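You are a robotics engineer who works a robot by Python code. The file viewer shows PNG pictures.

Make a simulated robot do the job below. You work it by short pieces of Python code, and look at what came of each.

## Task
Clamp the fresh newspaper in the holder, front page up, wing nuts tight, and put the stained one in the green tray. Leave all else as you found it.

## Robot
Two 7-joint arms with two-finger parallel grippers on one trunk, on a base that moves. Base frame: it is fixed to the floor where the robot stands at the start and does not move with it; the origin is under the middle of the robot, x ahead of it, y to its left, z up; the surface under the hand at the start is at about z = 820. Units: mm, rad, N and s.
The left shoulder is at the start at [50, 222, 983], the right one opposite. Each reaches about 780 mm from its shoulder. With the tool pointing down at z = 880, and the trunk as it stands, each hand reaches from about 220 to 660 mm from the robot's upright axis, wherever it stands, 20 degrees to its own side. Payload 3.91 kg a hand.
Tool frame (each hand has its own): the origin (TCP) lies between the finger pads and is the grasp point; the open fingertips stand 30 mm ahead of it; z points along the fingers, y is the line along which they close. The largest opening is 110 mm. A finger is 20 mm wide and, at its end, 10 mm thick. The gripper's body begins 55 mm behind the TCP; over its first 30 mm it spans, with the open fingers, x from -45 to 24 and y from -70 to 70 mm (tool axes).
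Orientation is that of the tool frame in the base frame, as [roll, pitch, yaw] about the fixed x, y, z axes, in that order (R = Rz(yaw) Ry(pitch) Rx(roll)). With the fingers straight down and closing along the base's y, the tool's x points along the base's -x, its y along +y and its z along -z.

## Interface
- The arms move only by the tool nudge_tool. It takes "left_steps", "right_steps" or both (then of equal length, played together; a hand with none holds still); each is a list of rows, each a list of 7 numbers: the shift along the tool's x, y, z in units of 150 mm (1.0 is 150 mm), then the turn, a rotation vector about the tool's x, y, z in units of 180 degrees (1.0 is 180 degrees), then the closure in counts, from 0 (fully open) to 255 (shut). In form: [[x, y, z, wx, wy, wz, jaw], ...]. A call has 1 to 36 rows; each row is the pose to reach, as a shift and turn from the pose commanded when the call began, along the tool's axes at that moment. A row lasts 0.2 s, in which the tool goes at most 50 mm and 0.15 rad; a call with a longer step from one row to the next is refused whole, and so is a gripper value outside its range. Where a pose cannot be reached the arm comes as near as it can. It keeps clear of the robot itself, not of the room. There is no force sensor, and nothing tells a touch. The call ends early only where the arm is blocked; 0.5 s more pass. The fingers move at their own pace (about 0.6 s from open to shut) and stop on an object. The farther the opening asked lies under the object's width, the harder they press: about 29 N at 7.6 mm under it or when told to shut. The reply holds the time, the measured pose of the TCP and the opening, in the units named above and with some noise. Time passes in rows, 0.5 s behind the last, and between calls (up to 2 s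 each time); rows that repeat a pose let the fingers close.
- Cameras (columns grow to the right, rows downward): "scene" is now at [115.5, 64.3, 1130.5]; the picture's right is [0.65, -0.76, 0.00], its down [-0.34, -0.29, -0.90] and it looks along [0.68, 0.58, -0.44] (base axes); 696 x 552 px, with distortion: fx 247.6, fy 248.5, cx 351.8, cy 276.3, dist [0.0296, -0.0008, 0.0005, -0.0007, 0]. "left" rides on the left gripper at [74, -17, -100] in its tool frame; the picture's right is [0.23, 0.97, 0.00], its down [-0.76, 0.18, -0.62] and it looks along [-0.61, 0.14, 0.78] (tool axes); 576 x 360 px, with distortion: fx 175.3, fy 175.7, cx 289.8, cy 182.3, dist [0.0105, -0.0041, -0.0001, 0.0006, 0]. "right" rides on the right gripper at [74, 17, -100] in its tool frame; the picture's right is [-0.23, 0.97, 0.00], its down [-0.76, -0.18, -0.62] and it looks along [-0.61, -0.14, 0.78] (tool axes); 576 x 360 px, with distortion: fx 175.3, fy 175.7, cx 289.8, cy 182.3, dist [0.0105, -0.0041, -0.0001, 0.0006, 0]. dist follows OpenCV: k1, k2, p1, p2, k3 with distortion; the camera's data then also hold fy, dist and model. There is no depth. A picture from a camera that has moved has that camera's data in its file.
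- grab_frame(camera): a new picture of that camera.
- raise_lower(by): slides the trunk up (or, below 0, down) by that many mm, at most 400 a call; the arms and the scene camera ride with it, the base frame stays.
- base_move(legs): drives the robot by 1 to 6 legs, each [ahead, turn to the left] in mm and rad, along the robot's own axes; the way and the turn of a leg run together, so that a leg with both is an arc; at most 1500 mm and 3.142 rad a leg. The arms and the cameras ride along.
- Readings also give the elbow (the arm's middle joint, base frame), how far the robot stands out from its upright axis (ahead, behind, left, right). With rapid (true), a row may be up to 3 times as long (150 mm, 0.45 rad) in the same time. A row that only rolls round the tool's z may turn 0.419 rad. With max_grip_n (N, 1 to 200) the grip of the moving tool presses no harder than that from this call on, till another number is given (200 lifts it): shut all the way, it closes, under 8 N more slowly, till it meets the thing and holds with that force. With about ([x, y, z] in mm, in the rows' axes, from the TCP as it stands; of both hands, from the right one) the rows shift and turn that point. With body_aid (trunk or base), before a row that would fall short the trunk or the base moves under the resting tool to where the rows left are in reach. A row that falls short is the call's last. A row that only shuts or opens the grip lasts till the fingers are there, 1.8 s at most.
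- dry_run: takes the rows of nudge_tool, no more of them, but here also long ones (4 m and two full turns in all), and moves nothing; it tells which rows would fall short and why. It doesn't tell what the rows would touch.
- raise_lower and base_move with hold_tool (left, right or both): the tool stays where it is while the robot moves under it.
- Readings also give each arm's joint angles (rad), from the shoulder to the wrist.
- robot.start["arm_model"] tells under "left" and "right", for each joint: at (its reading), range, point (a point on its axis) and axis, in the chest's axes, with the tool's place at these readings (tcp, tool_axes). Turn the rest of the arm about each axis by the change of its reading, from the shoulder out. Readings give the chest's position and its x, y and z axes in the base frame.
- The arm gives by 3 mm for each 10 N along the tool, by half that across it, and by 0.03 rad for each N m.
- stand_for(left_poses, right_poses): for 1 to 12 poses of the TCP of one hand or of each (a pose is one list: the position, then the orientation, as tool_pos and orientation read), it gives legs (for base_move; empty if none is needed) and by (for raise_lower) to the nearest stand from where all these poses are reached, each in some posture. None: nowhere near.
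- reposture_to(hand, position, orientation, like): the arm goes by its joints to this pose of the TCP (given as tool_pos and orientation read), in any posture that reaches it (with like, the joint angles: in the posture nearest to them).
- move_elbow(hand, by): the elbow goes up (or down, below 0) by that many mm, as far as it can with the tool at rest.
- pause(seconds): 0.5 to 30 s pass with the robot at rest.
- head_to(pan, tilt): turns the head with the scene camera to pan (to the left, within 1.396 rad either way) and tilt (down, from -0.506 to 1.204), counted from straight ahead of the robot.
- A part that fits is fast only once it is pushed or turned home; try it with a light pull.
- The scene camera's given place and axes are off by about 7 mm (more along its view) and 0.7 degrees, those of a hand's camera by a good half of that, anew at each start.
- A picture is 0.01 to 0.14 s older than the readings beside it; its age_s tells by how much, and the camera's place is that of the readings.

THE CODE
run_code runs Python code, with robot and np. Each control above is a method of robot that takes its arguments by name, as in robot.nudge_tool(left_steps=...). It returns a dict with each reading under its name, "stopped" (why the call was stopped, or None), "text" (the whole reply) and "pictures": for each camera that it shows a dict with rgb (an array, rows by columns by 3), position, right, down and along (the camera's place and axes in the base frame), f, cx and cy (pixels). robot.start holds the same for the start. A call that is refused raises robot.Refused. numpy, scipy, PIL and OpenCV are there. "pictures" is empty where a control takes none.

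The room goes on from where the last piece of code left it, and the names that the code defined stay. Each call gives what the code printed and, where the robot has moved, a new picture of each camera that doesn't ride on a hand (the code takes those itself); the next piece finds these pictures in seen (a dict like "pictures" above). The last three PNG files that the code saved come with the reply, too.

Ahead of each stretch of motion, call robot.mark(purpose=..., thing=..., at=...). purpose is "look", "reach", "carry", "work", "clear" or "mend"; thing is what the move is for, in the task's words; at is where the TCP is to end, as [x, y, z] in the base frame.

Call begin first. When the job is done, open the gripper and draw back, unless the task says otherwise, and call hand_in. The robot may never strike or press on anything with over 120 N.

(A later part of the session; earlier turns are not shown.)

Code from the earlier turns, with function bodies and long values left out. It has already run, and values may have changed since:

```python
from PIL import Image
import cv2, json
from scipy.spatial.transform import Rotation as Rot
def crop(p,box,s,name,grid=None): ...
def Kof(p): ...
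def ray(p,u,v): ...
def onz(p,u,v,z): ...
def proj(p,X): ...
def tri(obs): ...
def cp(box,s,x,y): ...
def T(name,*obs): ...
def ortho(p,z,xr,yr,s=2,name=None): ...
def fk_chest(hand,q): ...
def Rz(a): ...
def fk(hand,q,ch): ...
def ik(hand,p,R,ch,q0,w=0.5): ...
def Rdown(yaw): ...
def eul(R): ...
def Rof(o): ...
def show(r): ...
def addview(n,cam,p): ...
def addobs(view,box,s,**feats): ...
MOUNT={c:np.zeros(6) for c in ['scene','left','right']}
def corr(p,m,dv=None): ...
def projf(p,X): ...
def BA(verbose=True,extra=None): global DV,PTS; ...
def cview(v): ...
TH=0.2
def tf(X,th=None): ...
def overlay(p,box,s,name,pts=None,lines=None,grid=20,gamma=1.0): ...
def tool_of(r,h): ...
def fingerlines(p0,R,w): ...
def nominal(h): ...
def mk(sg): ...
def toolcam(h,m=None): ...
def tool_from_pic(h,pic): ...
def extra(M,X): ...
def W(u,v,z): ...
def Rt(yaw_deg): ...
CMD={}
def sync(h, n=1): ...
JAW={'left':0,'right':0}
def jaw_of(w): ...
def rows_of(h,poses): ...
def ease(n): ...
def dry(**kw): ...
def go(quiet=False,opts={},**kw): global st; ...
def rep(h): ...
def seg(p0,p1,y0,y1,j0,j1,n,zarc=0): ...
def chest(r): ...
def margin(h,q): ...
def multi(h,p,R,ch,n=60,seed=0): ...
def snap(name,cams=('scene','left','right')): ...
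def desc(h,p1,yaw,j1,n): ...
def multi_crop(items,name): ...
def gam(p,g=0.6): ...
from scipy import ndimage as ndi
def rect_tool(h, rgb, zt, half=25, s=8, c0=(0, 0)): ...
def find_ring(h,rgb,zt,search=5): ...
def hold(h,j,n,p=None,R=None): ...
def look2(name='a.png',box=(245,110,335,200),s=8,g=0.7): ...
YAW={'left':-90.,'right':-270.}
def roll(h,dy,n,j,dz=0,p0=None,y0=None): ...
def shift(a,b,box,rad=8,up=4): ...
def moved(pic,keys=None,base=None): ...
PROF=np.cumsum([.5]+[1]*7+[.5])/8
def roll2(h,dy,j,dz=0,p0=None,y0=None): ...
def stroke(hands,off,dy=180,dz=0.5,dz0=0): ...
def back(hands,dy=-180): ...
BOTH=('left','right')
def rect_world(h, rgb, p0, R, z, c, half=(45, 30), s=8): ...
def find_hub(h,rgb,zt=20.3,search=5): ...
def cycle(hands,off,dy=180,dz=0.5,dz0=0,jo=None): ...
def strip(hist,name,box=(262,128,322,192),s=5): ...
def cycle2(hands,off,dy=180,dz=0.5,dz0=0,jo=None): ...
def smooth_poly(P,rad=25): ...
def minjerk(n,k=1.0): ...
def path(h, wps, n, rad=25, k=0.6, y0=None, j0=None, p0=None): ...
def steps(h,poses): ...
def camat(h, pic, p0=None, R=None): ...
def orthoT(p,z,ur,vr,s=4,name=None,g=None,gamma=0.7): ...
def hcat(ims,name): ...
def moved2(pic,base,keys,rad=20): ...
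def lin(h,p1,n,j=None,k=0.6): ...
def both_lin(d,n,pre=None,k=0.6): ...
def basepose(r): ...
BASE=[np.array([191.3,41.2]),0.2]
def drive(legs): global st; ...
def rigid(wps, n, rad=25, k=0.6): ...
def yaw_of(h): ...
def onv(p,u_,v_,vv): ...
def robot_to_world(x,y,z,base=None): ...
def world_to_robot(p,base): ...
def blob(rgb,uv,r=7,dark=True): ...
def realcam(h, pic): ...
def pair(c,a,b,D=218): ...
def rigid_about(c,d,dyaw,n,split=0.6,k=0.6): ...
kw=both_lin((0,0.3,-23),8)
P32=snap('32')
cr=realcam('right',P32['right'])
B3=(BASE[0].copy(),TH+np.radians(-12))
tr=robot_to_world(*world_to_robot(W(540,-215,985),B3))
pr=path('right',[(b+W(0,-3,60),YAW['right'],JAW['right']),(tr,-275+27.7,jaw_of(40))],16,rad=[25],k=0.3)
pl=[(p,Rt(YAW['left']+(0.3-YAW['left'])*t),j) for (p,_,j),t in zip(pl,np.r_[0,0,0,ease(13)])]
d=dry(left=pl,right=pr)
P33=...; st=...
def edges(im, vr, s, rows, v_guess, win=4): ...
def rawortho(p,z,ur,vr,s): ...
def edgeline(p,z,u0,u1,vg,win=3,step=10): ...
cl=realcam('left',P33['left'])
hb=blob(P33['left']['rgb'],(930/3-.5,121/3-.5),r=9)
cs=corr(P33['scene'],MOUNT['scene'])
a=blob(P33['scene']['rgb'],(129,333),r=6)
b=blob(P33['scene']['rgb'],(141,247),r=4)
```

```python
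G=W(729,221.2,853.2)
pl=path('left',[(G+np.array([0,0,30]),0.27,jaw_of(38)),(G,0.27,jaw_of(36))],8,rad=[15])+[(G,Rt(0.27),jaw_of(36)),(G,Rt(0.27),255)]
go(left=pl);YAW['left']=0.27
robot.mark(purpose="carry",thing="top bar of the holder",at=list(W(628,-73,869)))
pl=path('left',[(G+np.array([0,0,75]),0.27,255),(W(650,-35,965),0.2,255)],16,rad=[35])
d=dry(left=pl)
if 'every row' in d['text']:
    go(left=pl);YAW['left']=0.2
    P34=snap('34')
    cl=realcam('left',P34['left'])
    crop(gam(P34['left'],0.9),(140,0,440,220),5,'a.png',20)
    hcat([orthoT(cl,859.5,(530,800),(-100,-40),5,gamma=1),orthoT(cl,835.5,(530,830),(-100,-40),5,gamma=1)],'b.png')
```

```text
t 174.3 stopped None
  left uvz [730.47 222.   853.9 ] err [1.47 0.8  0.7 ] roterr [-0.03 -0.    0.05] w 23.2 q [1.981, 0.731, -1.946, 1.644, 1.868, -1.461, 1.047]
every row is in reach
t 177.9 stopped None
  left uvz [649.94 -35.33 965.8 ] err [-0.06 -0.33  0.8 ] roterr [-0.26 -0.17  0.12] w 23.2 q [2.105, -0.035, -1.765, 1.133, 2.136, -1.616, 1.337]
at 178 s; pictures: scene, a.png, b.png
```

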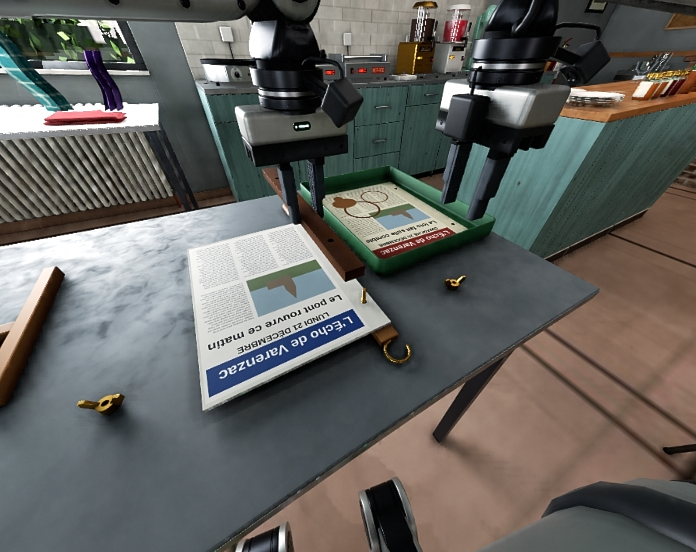

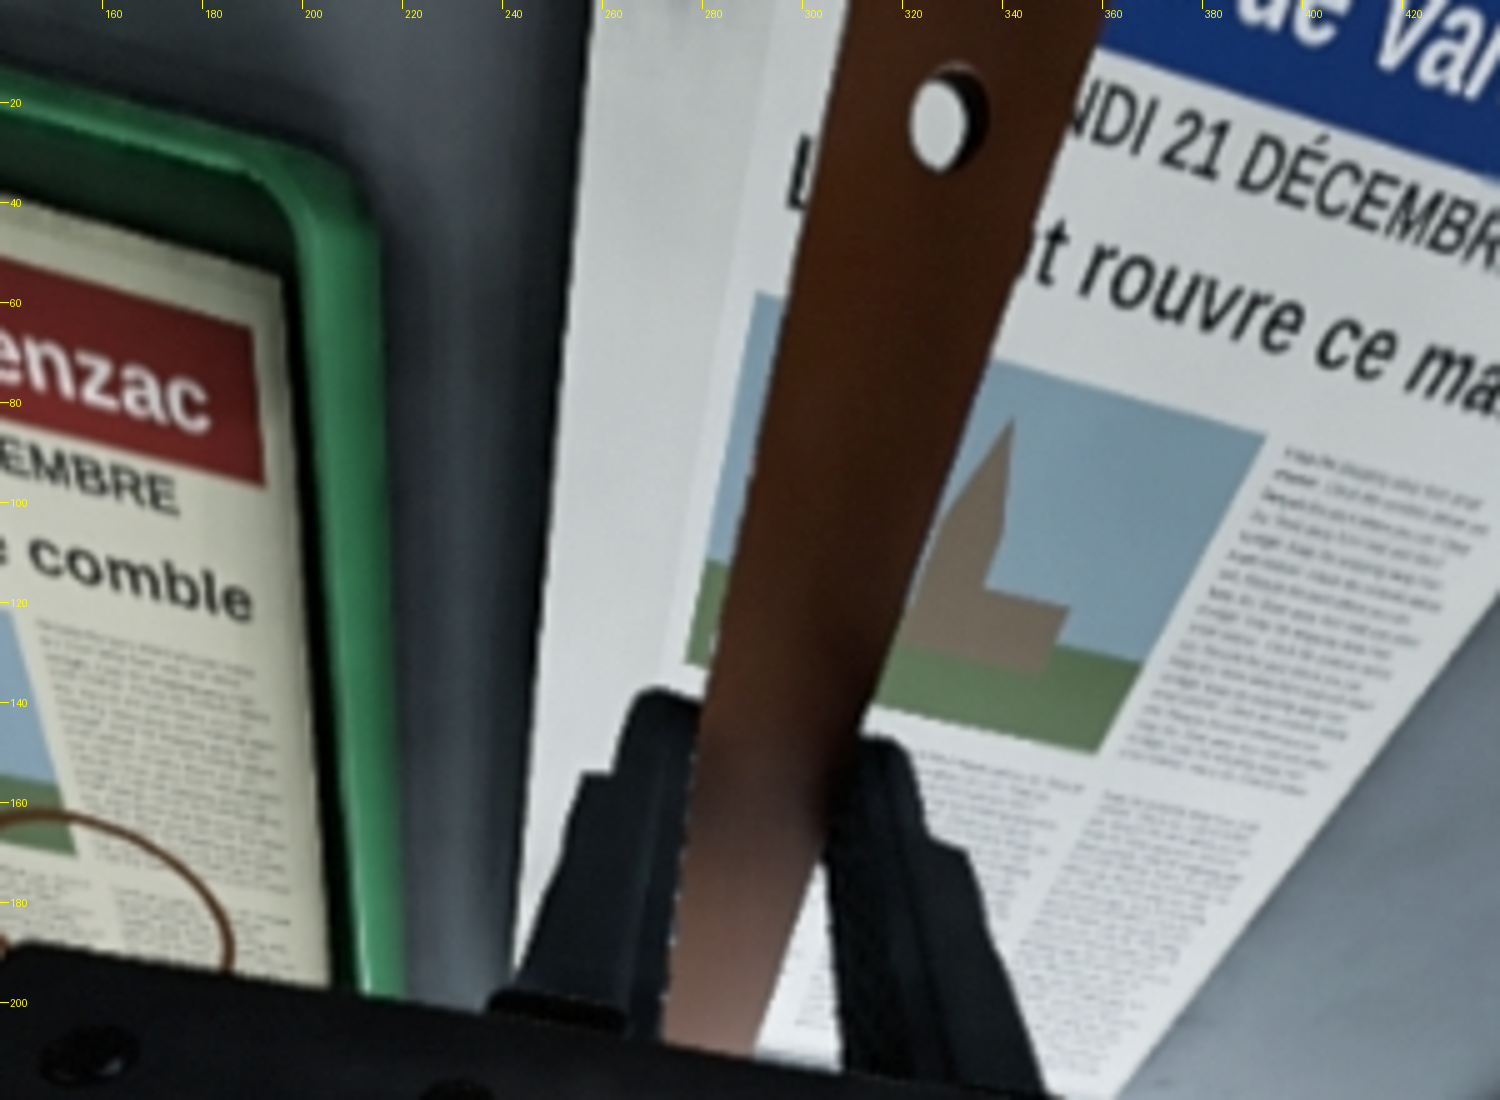

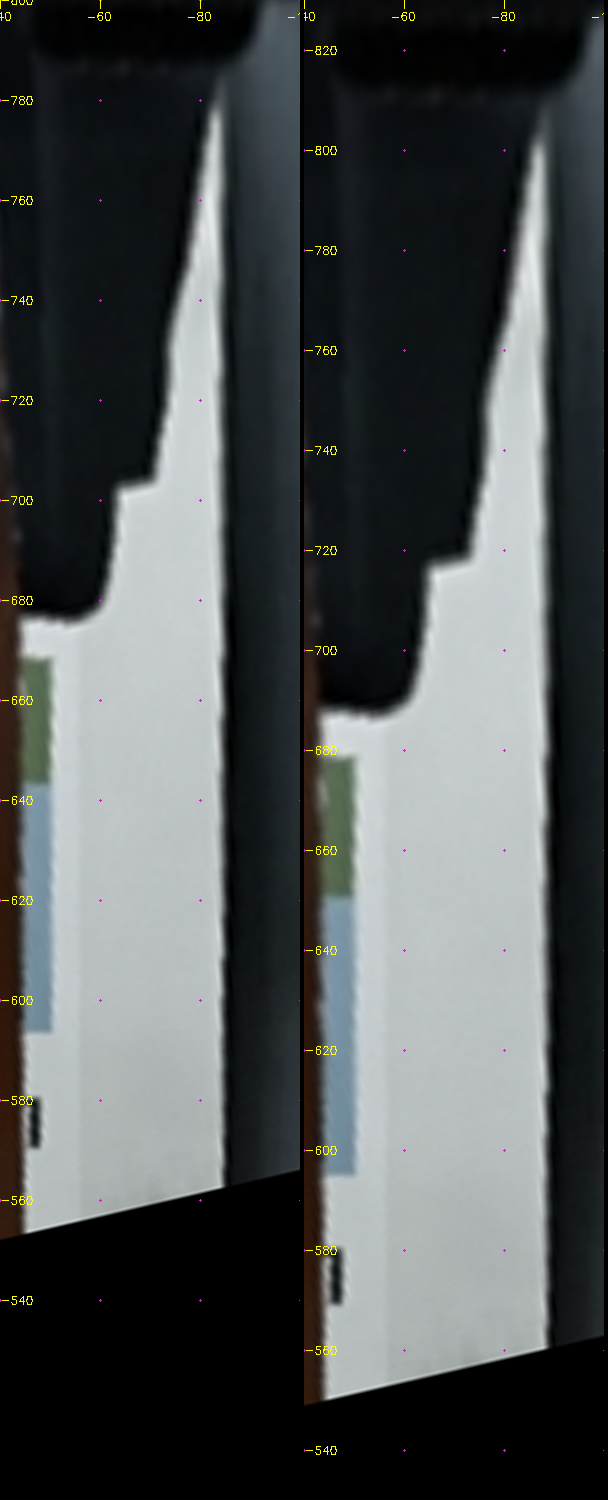

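```python
def fit_hole(c,z,uv0,r0=3.5,s=16,half=7,mode='any'):
    # circle fit on the rectified plane by radial gradient
    X=tf(onz(c,*uv0,z));im=rawortho(c,z,(X[0]-half,X[0]+half),(X[1]-half,X[1]+half),s).astype(float)
    return im,X
p1,R1=tool_from_pic('left',P34['left']);p2,R2=tool_of(st,'left');pL=(p1+p2)/2
zt=pL[2]-20.9
e1=edgeline(cl,zt,565,635,pL@Rz(TH)[:,1]-12);e2=edgeline(cl,zt,565,635,pL@Rz(TH)[:,1]+12);ep=edgeline(cl,835.5,570,780,-88.5)
print(tf(pL),e1,e2,ep)
hole_px=cp((140,0),5,950,117);print('bar hole',tf(onz(cl,*hole_px,zt)),'in tool',tf(onz(cl,*hole_px,zt)-pL))
print('print corners',tf(onz(cl,*cp((140,0),5,755,291),835.5)),tf(onz(cl,*cp((140,0),5,685,662),835.5)))
# same features in the right camera's last close view
c32=camat('right',P32['right'],W(658.5,-102.5,855.3),Rt(-269.8))
print('R32 edge',edgeline(c32,835.5,510,580,-87),edgeline(c32,835.5,625,700,-86.5),edgeline(c32,835.5,765,810,-86))
cs=corr(P33['scene'],MOUNT['scene'])
print('scene studs',tf(onz(cs,363.2,300.7,835.5)),tf(onz(cs,308.6,231.3,835.5)),edgeline(cs,835.5,570,740,-87,win=4))
cs=corr(P34['scene'],MOUNT['scene'])
crop(gam(P34['scene'],0.7),(250,155,410,345),7,'a.png',10)
hcat([orthoT(cl,zt,(555,640),(-55,-15),12,gamma=0.7),orthoT(c32,835.5,(520,570),(-95,-45),12,gamma=0.8),orthoT(c32,835.5,(750,800),(-95,-45),12,gamma=0.8)],'b.png')
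```

```text
[649.77 -34.94 965.78] {'u': np.float64(600.0), 'v': np.float64(-47.25), 'ang': np.float64(0.41), 'rms': np.float64(0.07)} {'u': np.float64(600.0), 'v': np.float64(-23.57), 'ang': np.float64(0.17), 'rms': np.float64(0.1)} {'u': np.float64(675.0), 'v': np.float64(-88.24), 'ang': np.float64(0.16), 'rms': np.float64(0.12)}
bar hole [570.55 -35.37 944.88] in tool [-79.22  -0.43 -20.9 ]
print corners [595.08 -50.43 835.5 ] [678.26 -49.93 835.5 ]
R32 edge {'u': np.float64(545.0), 'v': np.float64(-88.39), 'ang': np.float64(0.31), 'rms': np.float64(0.03)} {'u': np.float64(665.0), 'v': np.float64(-87.93), 'ang': np.float64(0.21), 'rms': np.float64(0.05)} {'u': np.float64(790.0), 'v': np.float64(-87.34), 'ang': np.float64(0.39), 'rms': np.float64(0.07)}
scene studs [548.89 -73.01 835.5 ] [767.9  -72.09 835.5 ] {'u': np.float64(655.0), 'v': np.float64(-86.58), 'ang': np.float64(0.21), 'rms': np.float64(0.08)}
at 178 s; pictures: a.png, b.png
```

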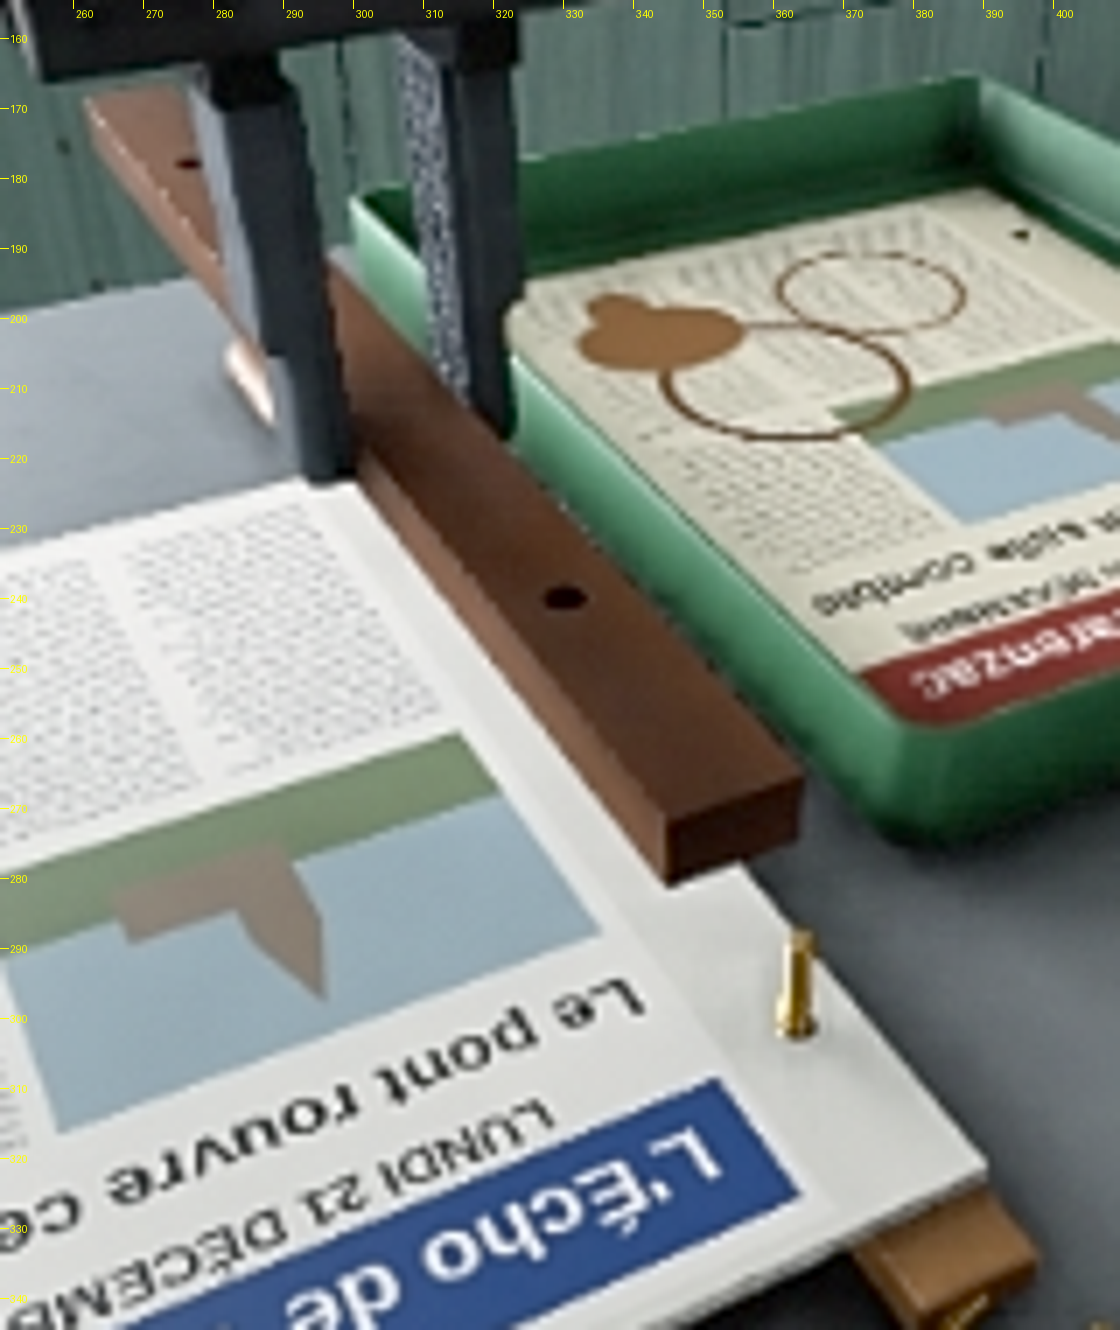

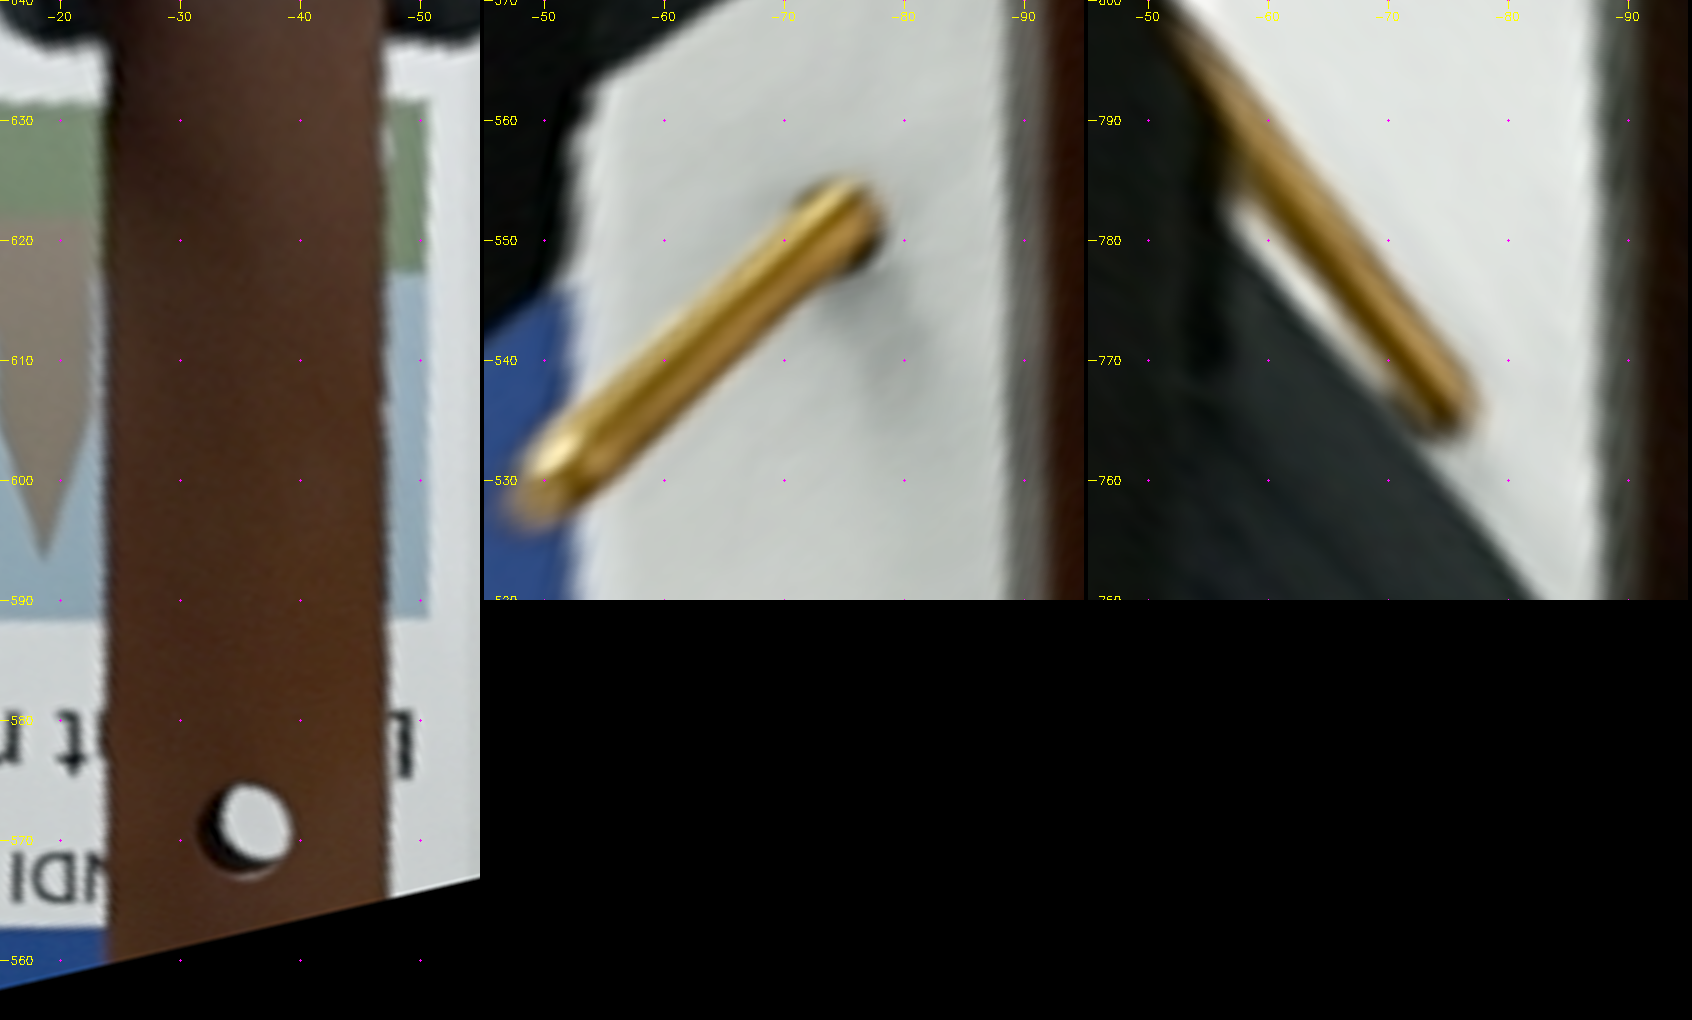

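```python
pl=path('left',[(W(630.1,-73.6,920),0.1,255),(W(630.1,-73.6,895.5),0.1,255)],9,rad=[15])
go(left=pl);YAW['left']=0.1
def barcheck(name):
    Pq=snap(name);cl=realcam('left',Pq['left'])
    p1,R1=tool_from_pic('left',Pq['left']);p2,R2=tool_of(st,'left');pL=(p1+p2)/2;zt=pL[2]-20.9;v0=tf(pL)[1];u0=tf(pL)[0]
    print('tool',tf(pL),'bar edges',edgeline(cl,zt,u0-85,u0-15,v0-12,win=1.5),edgeline(cl,zt,u0-85,u0-15,v0+12,win=1.5))
    print('paper edge',edgeline(cl,835.5,550,620,-88.5,win=2),'print edge',edgeline(cl,835.5,600,640,-50.4,win=2))
    hcat([orthoT(cl,zt,(535,635),(-105,-45),10,gamma=0.7),orthoT(cl,859.5,(540,562),(-85,-63),30,g=2,gamma=0.6)],'a.png')
    multi_crop([(gam(Pq['scene'],0.6),(345,270,395,320),12),(gam(Pq['scene'],0.6),(285,200,335,250),12)],'b.png')
    crop(gam(Pq['right'],0.6),(180,165,350,235),8,'c.png',10)
    return Pq,cl
P35,cl=barcheck('35')
```

```text
t 180.1 stopped None
  left uvz [630.26 -75.01 897.7 ] err [ 0.16 -1.41  2.2 ] roterr [-0.26 -0.17  0.22] w 23.2 q [2.009, -0.143, -1.82, 1.147, 2.091, -1.484, 1.419]
tool [630.12 -74.08 897.1 ] bar edges {'u': np.float64(580.1217458070158), 'v': np.float64(-86.65), 'ang': np.float64(0.26), 'rms': np.float64(0.03)} {'u': np.float64(580.1217458070158), 'v': np.float64(-62.79), 'ang': np.float64(0.39), 'rms': np.float64(0.04)}
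paper edge {'u': np.float64(585.0), 'v': np.float64(-88.3), 'ang': np.float64(0.26), 'rms': np.float64(0.02)} print edge {'u': np.float64(620.0), 'v': np.float64(-54.92), 'ang': np.float64(5.45), 'rms': np.float64(1.19)}
at 180 s; pictures: scene, a.png, b.png, c.png
```

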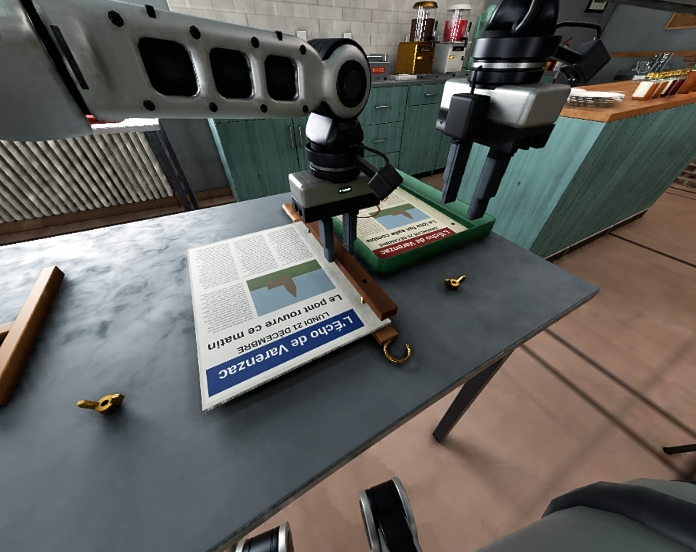

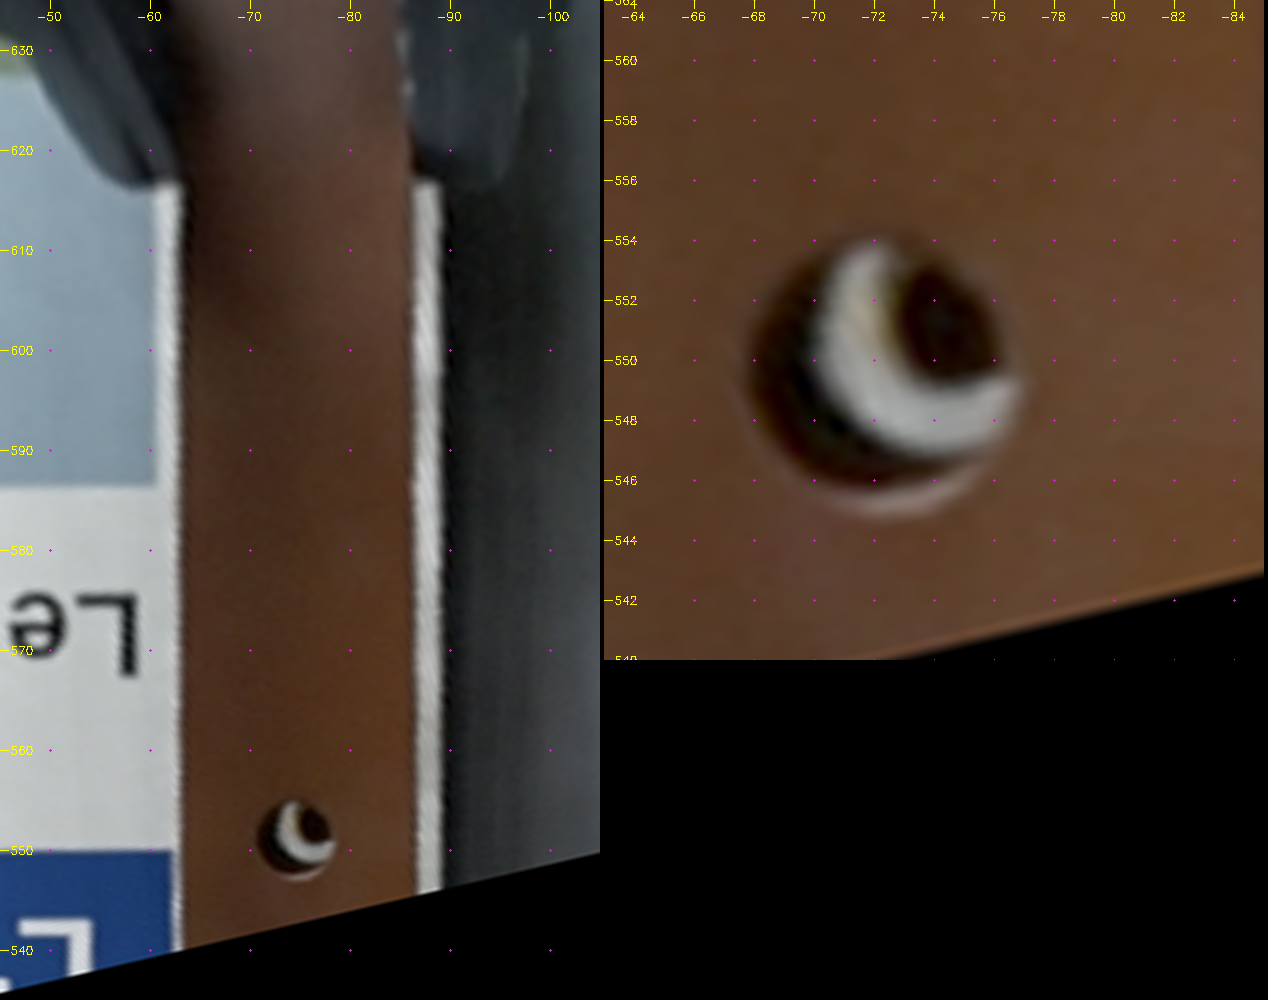

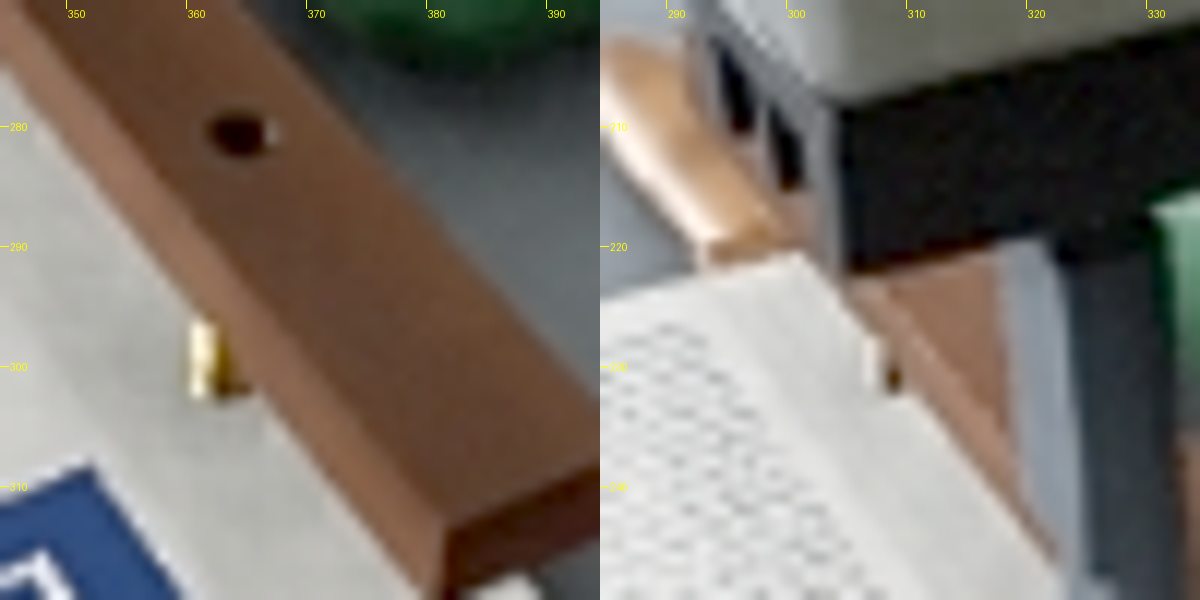

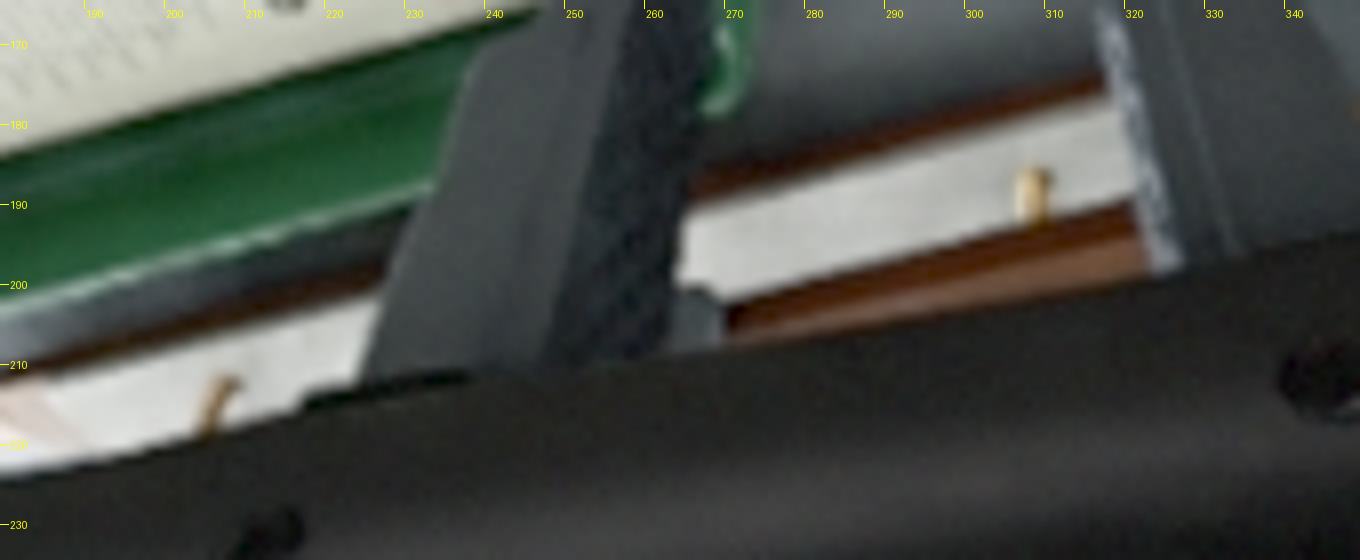

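```python
p0=CMD['left'][0]
go(left=[(p0+W(0,0.5*min(1,t*4),-10.5*t),Rt(0.05),255) for t in minjerk(7)]);YAW['left']=0.05
P36,cl=barcheck('36')
```

```text
t 181.6 stopped None
  left uvz [630.4 -73.3 884.9] err [ 0.3 -0.2 -0.1] roterr [-0.15 -0.29  0.1 ] w 23.2 q [1.99, -0.136, -1.831, 1.169, 2.075, -1.459, 1.429]
tool [629.71 -72.53 885.03] bar edges {'u': np.float64(579.714435461627), 'v': np.float64(-84.99), 'ang': np.float64(0.03), 'rms': np.float64(0.04)} {'u': np.float64(579.714435461627), 'v': np.float64(-61.04), 'ang': np.float64(0.15), 'rms': np.float64(0.02)}
paper edge {'u': np.float64(585.0), 'v': np.float64(-87.17), 'ang': np.float64(0.17), 'rms': np.float64(0.03)} print edge {'u': np.float64(620.0), 'v': np.float64(-49.79), 'ang': np.float64(-2.14), 'rms': np.float64(0.35)}
at 182 s; pictures: scene, a.png, b.png, c.png
```

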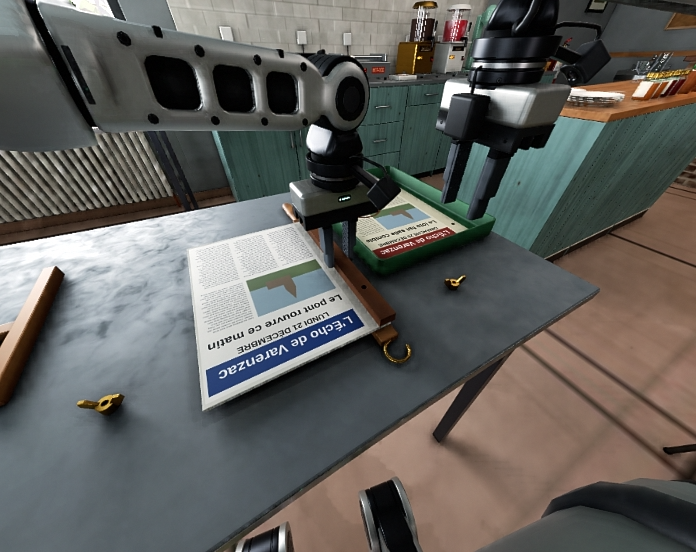

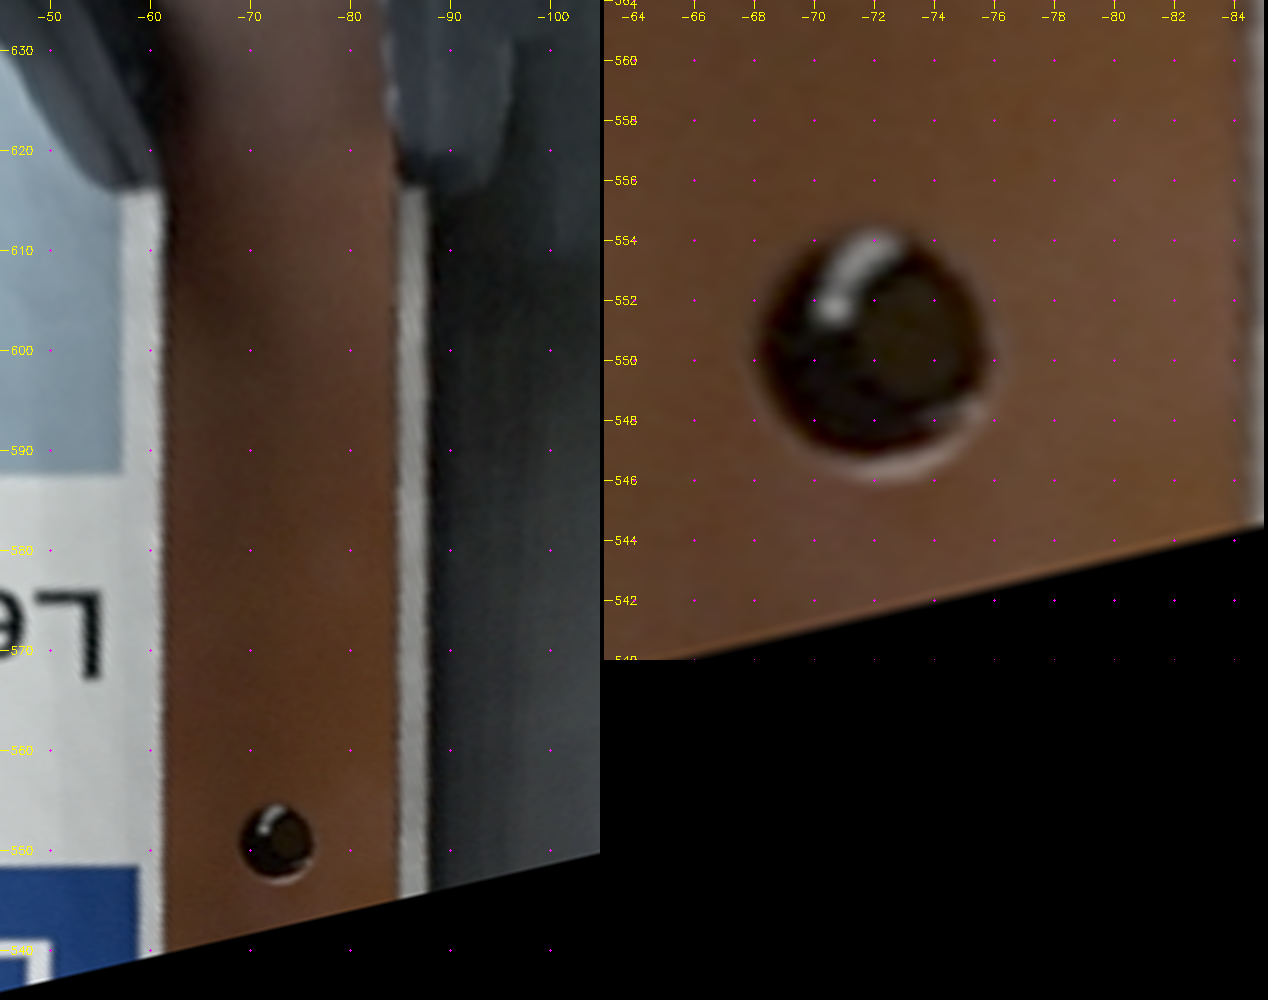

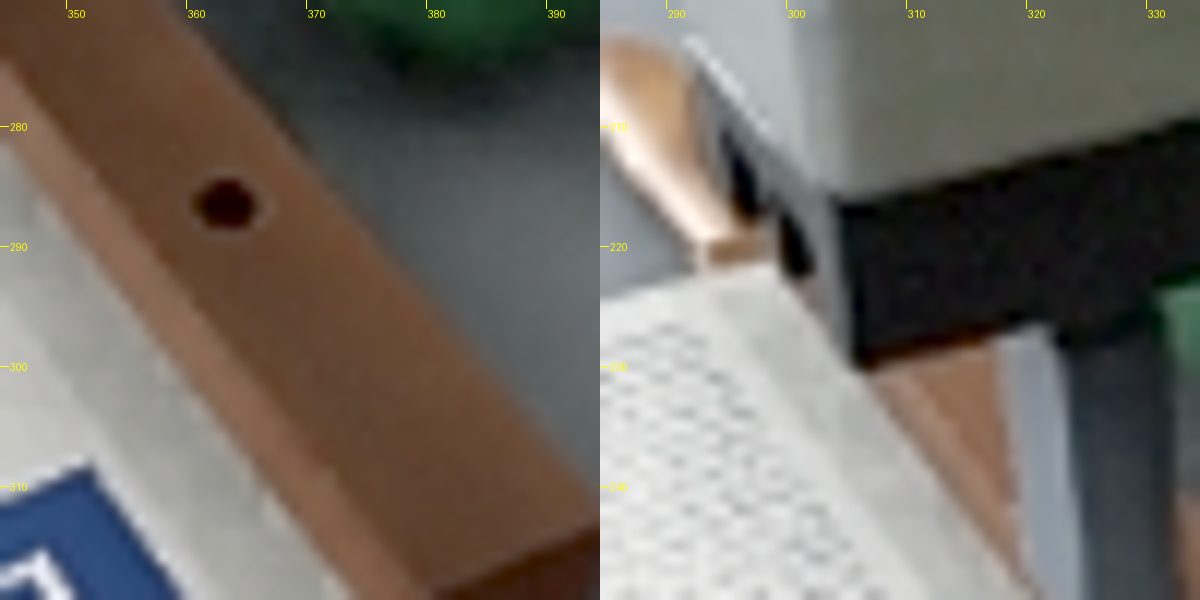

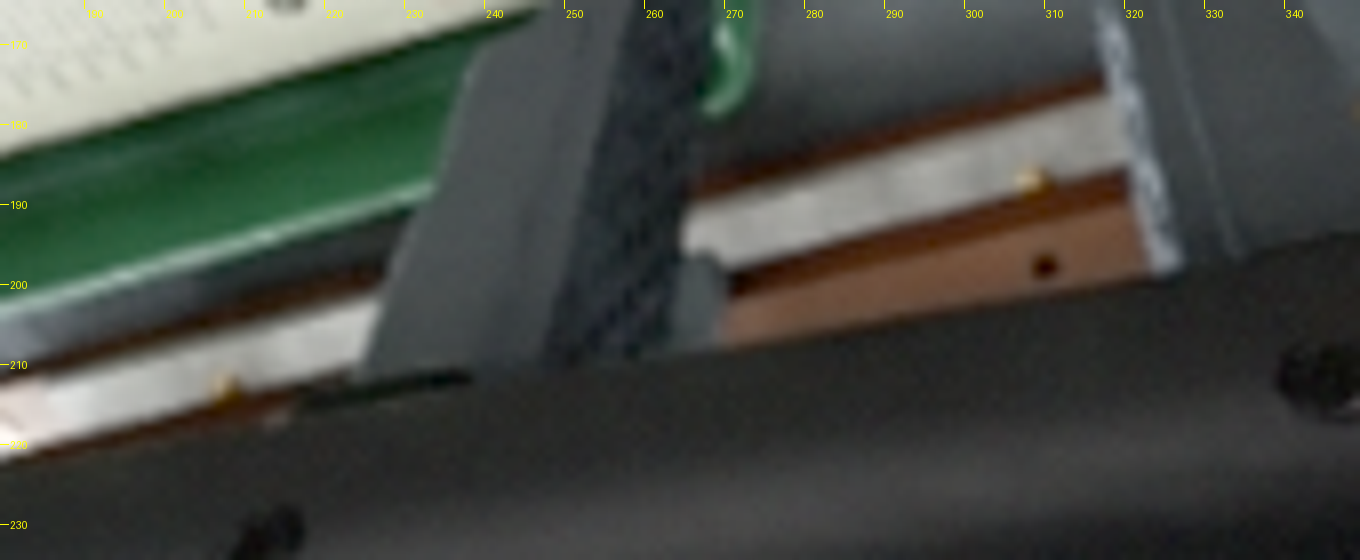

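```python
import inspect
Pq,cl=barcheck('k1')
Image.fromarray(Pq['scene']['rgb']).save('c.png')
print(PROF)
```

```text
tool [629.71 -72.53 885.03] bar edges {'u': np.float64(579.714435461627), 'v': np.float64(-84.98), 'ang': np.float64(0.04), 'rms': np.float64(0.04)} {'u': np.float64(579.714435461627), 'v': np.float64(-61.04), 'ang': np.float64(0.15), 'rms': np.float64(0.02)}
paper edge {'u': np.float64(585.0), 'v': np.float64(-87.17), 'ang': np.float64(0.17), 'rms': np.float64(0.02)} print edge {'u': np.float64(620.0), 'v': np.float64(-49.49), 'ang': np.float64(-0.06), 'rms': np.float64(0.02)}
[0.06 0.19 0.31 0.44 0.56 0.69 0.81 0.94 1.  ]
at 182 s; pictures: a.png, b.png, c.png
```

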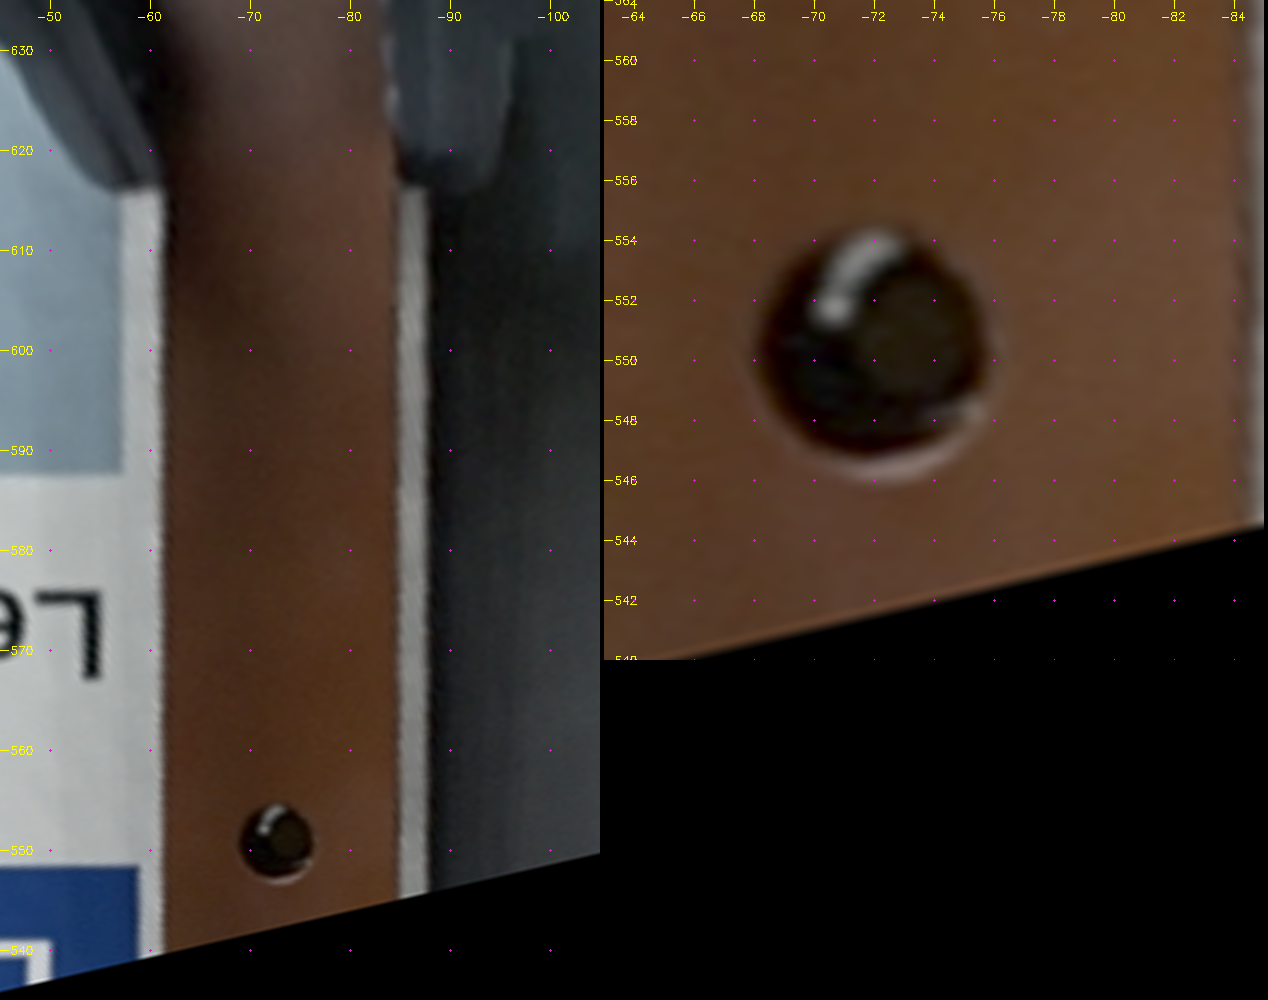

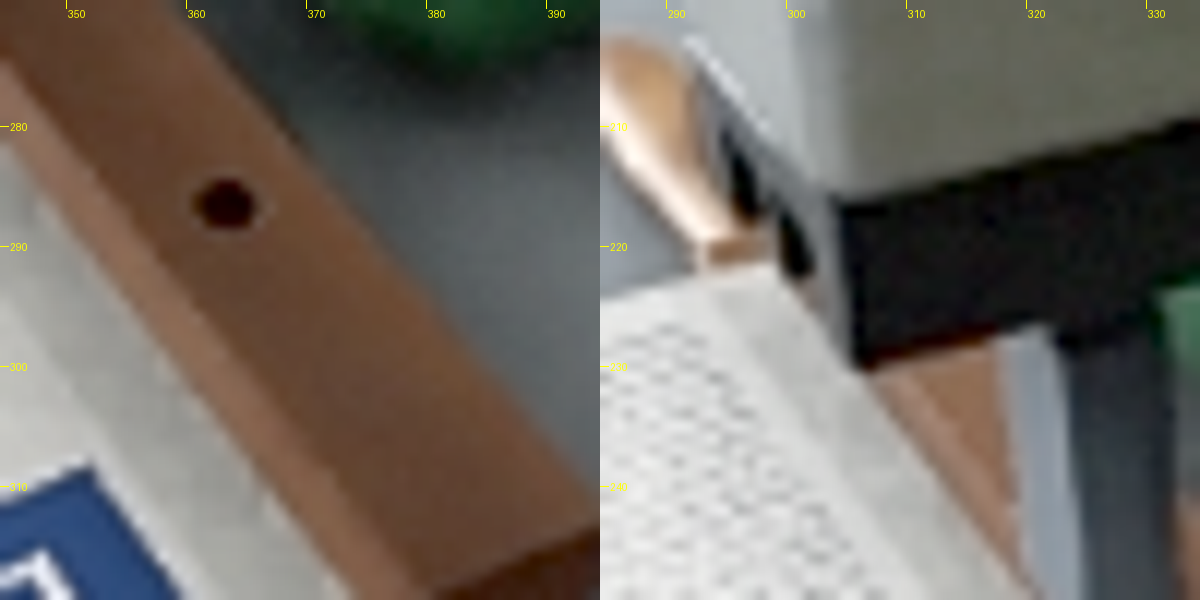

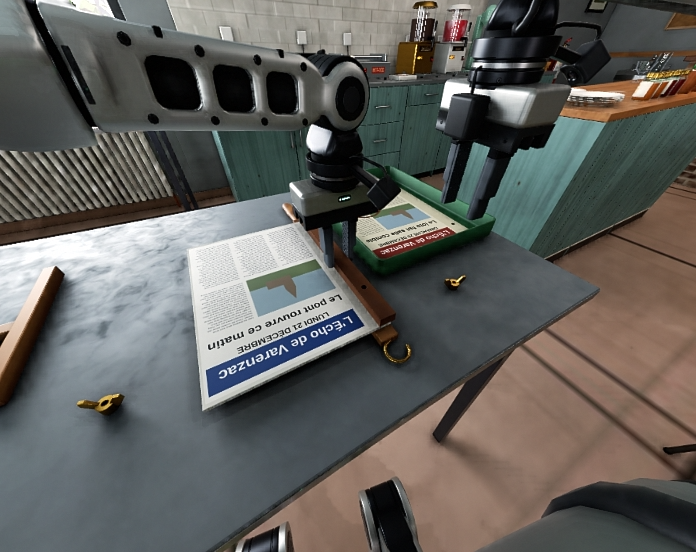

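```python
p=CMD['left'][0].copy();p[2]=869.3
robot.mark(purpose='carry',thing='top bar of the holder',at=[float(x) for x in p])
go(left=lin('left',p,5))
Pq,cl=barcheck('k2')
crop(gam(Pq['scene'],0.7),(260,180,430,380),6,'c.png',10)
```

```text
t 182.8 stopped None
  left uvz [630.42 -73.2  871.  ] err [ 0.32 -0.1   1.7 ] roterr [-0.15 -0.12  0.27] w 23.2 q [1.963, -0.134, -1.843, 1.182, 2.056, -1.435, 1.438]
tool [630.57 -72.66 870.38] bar edges {'u': np.float64(580.5665806614139), 'v': np.float64(-85.03), 'ang': np.float64(0.69), 'rms': np.float64(0.28)} {'u': np.float64(580.5665806614139), 'v': np.float64(-61.24), 'ang': np.float64(0.29), 'rms': np.float64(0.01)}
paper edge {'u': np.float64(585.0), 'v': np.float64(-87.42), 'ang': np.float64(0.37), 'rms': np.float64(0.06)} print edge {'u': np.float64(620.0), 'v': np.float64(-50.55), 'ang': np.float64(-5.67), 'rms': np.float64(0.7)}
at 183 s; pictures: scene, a.png, b.png, c.png
```

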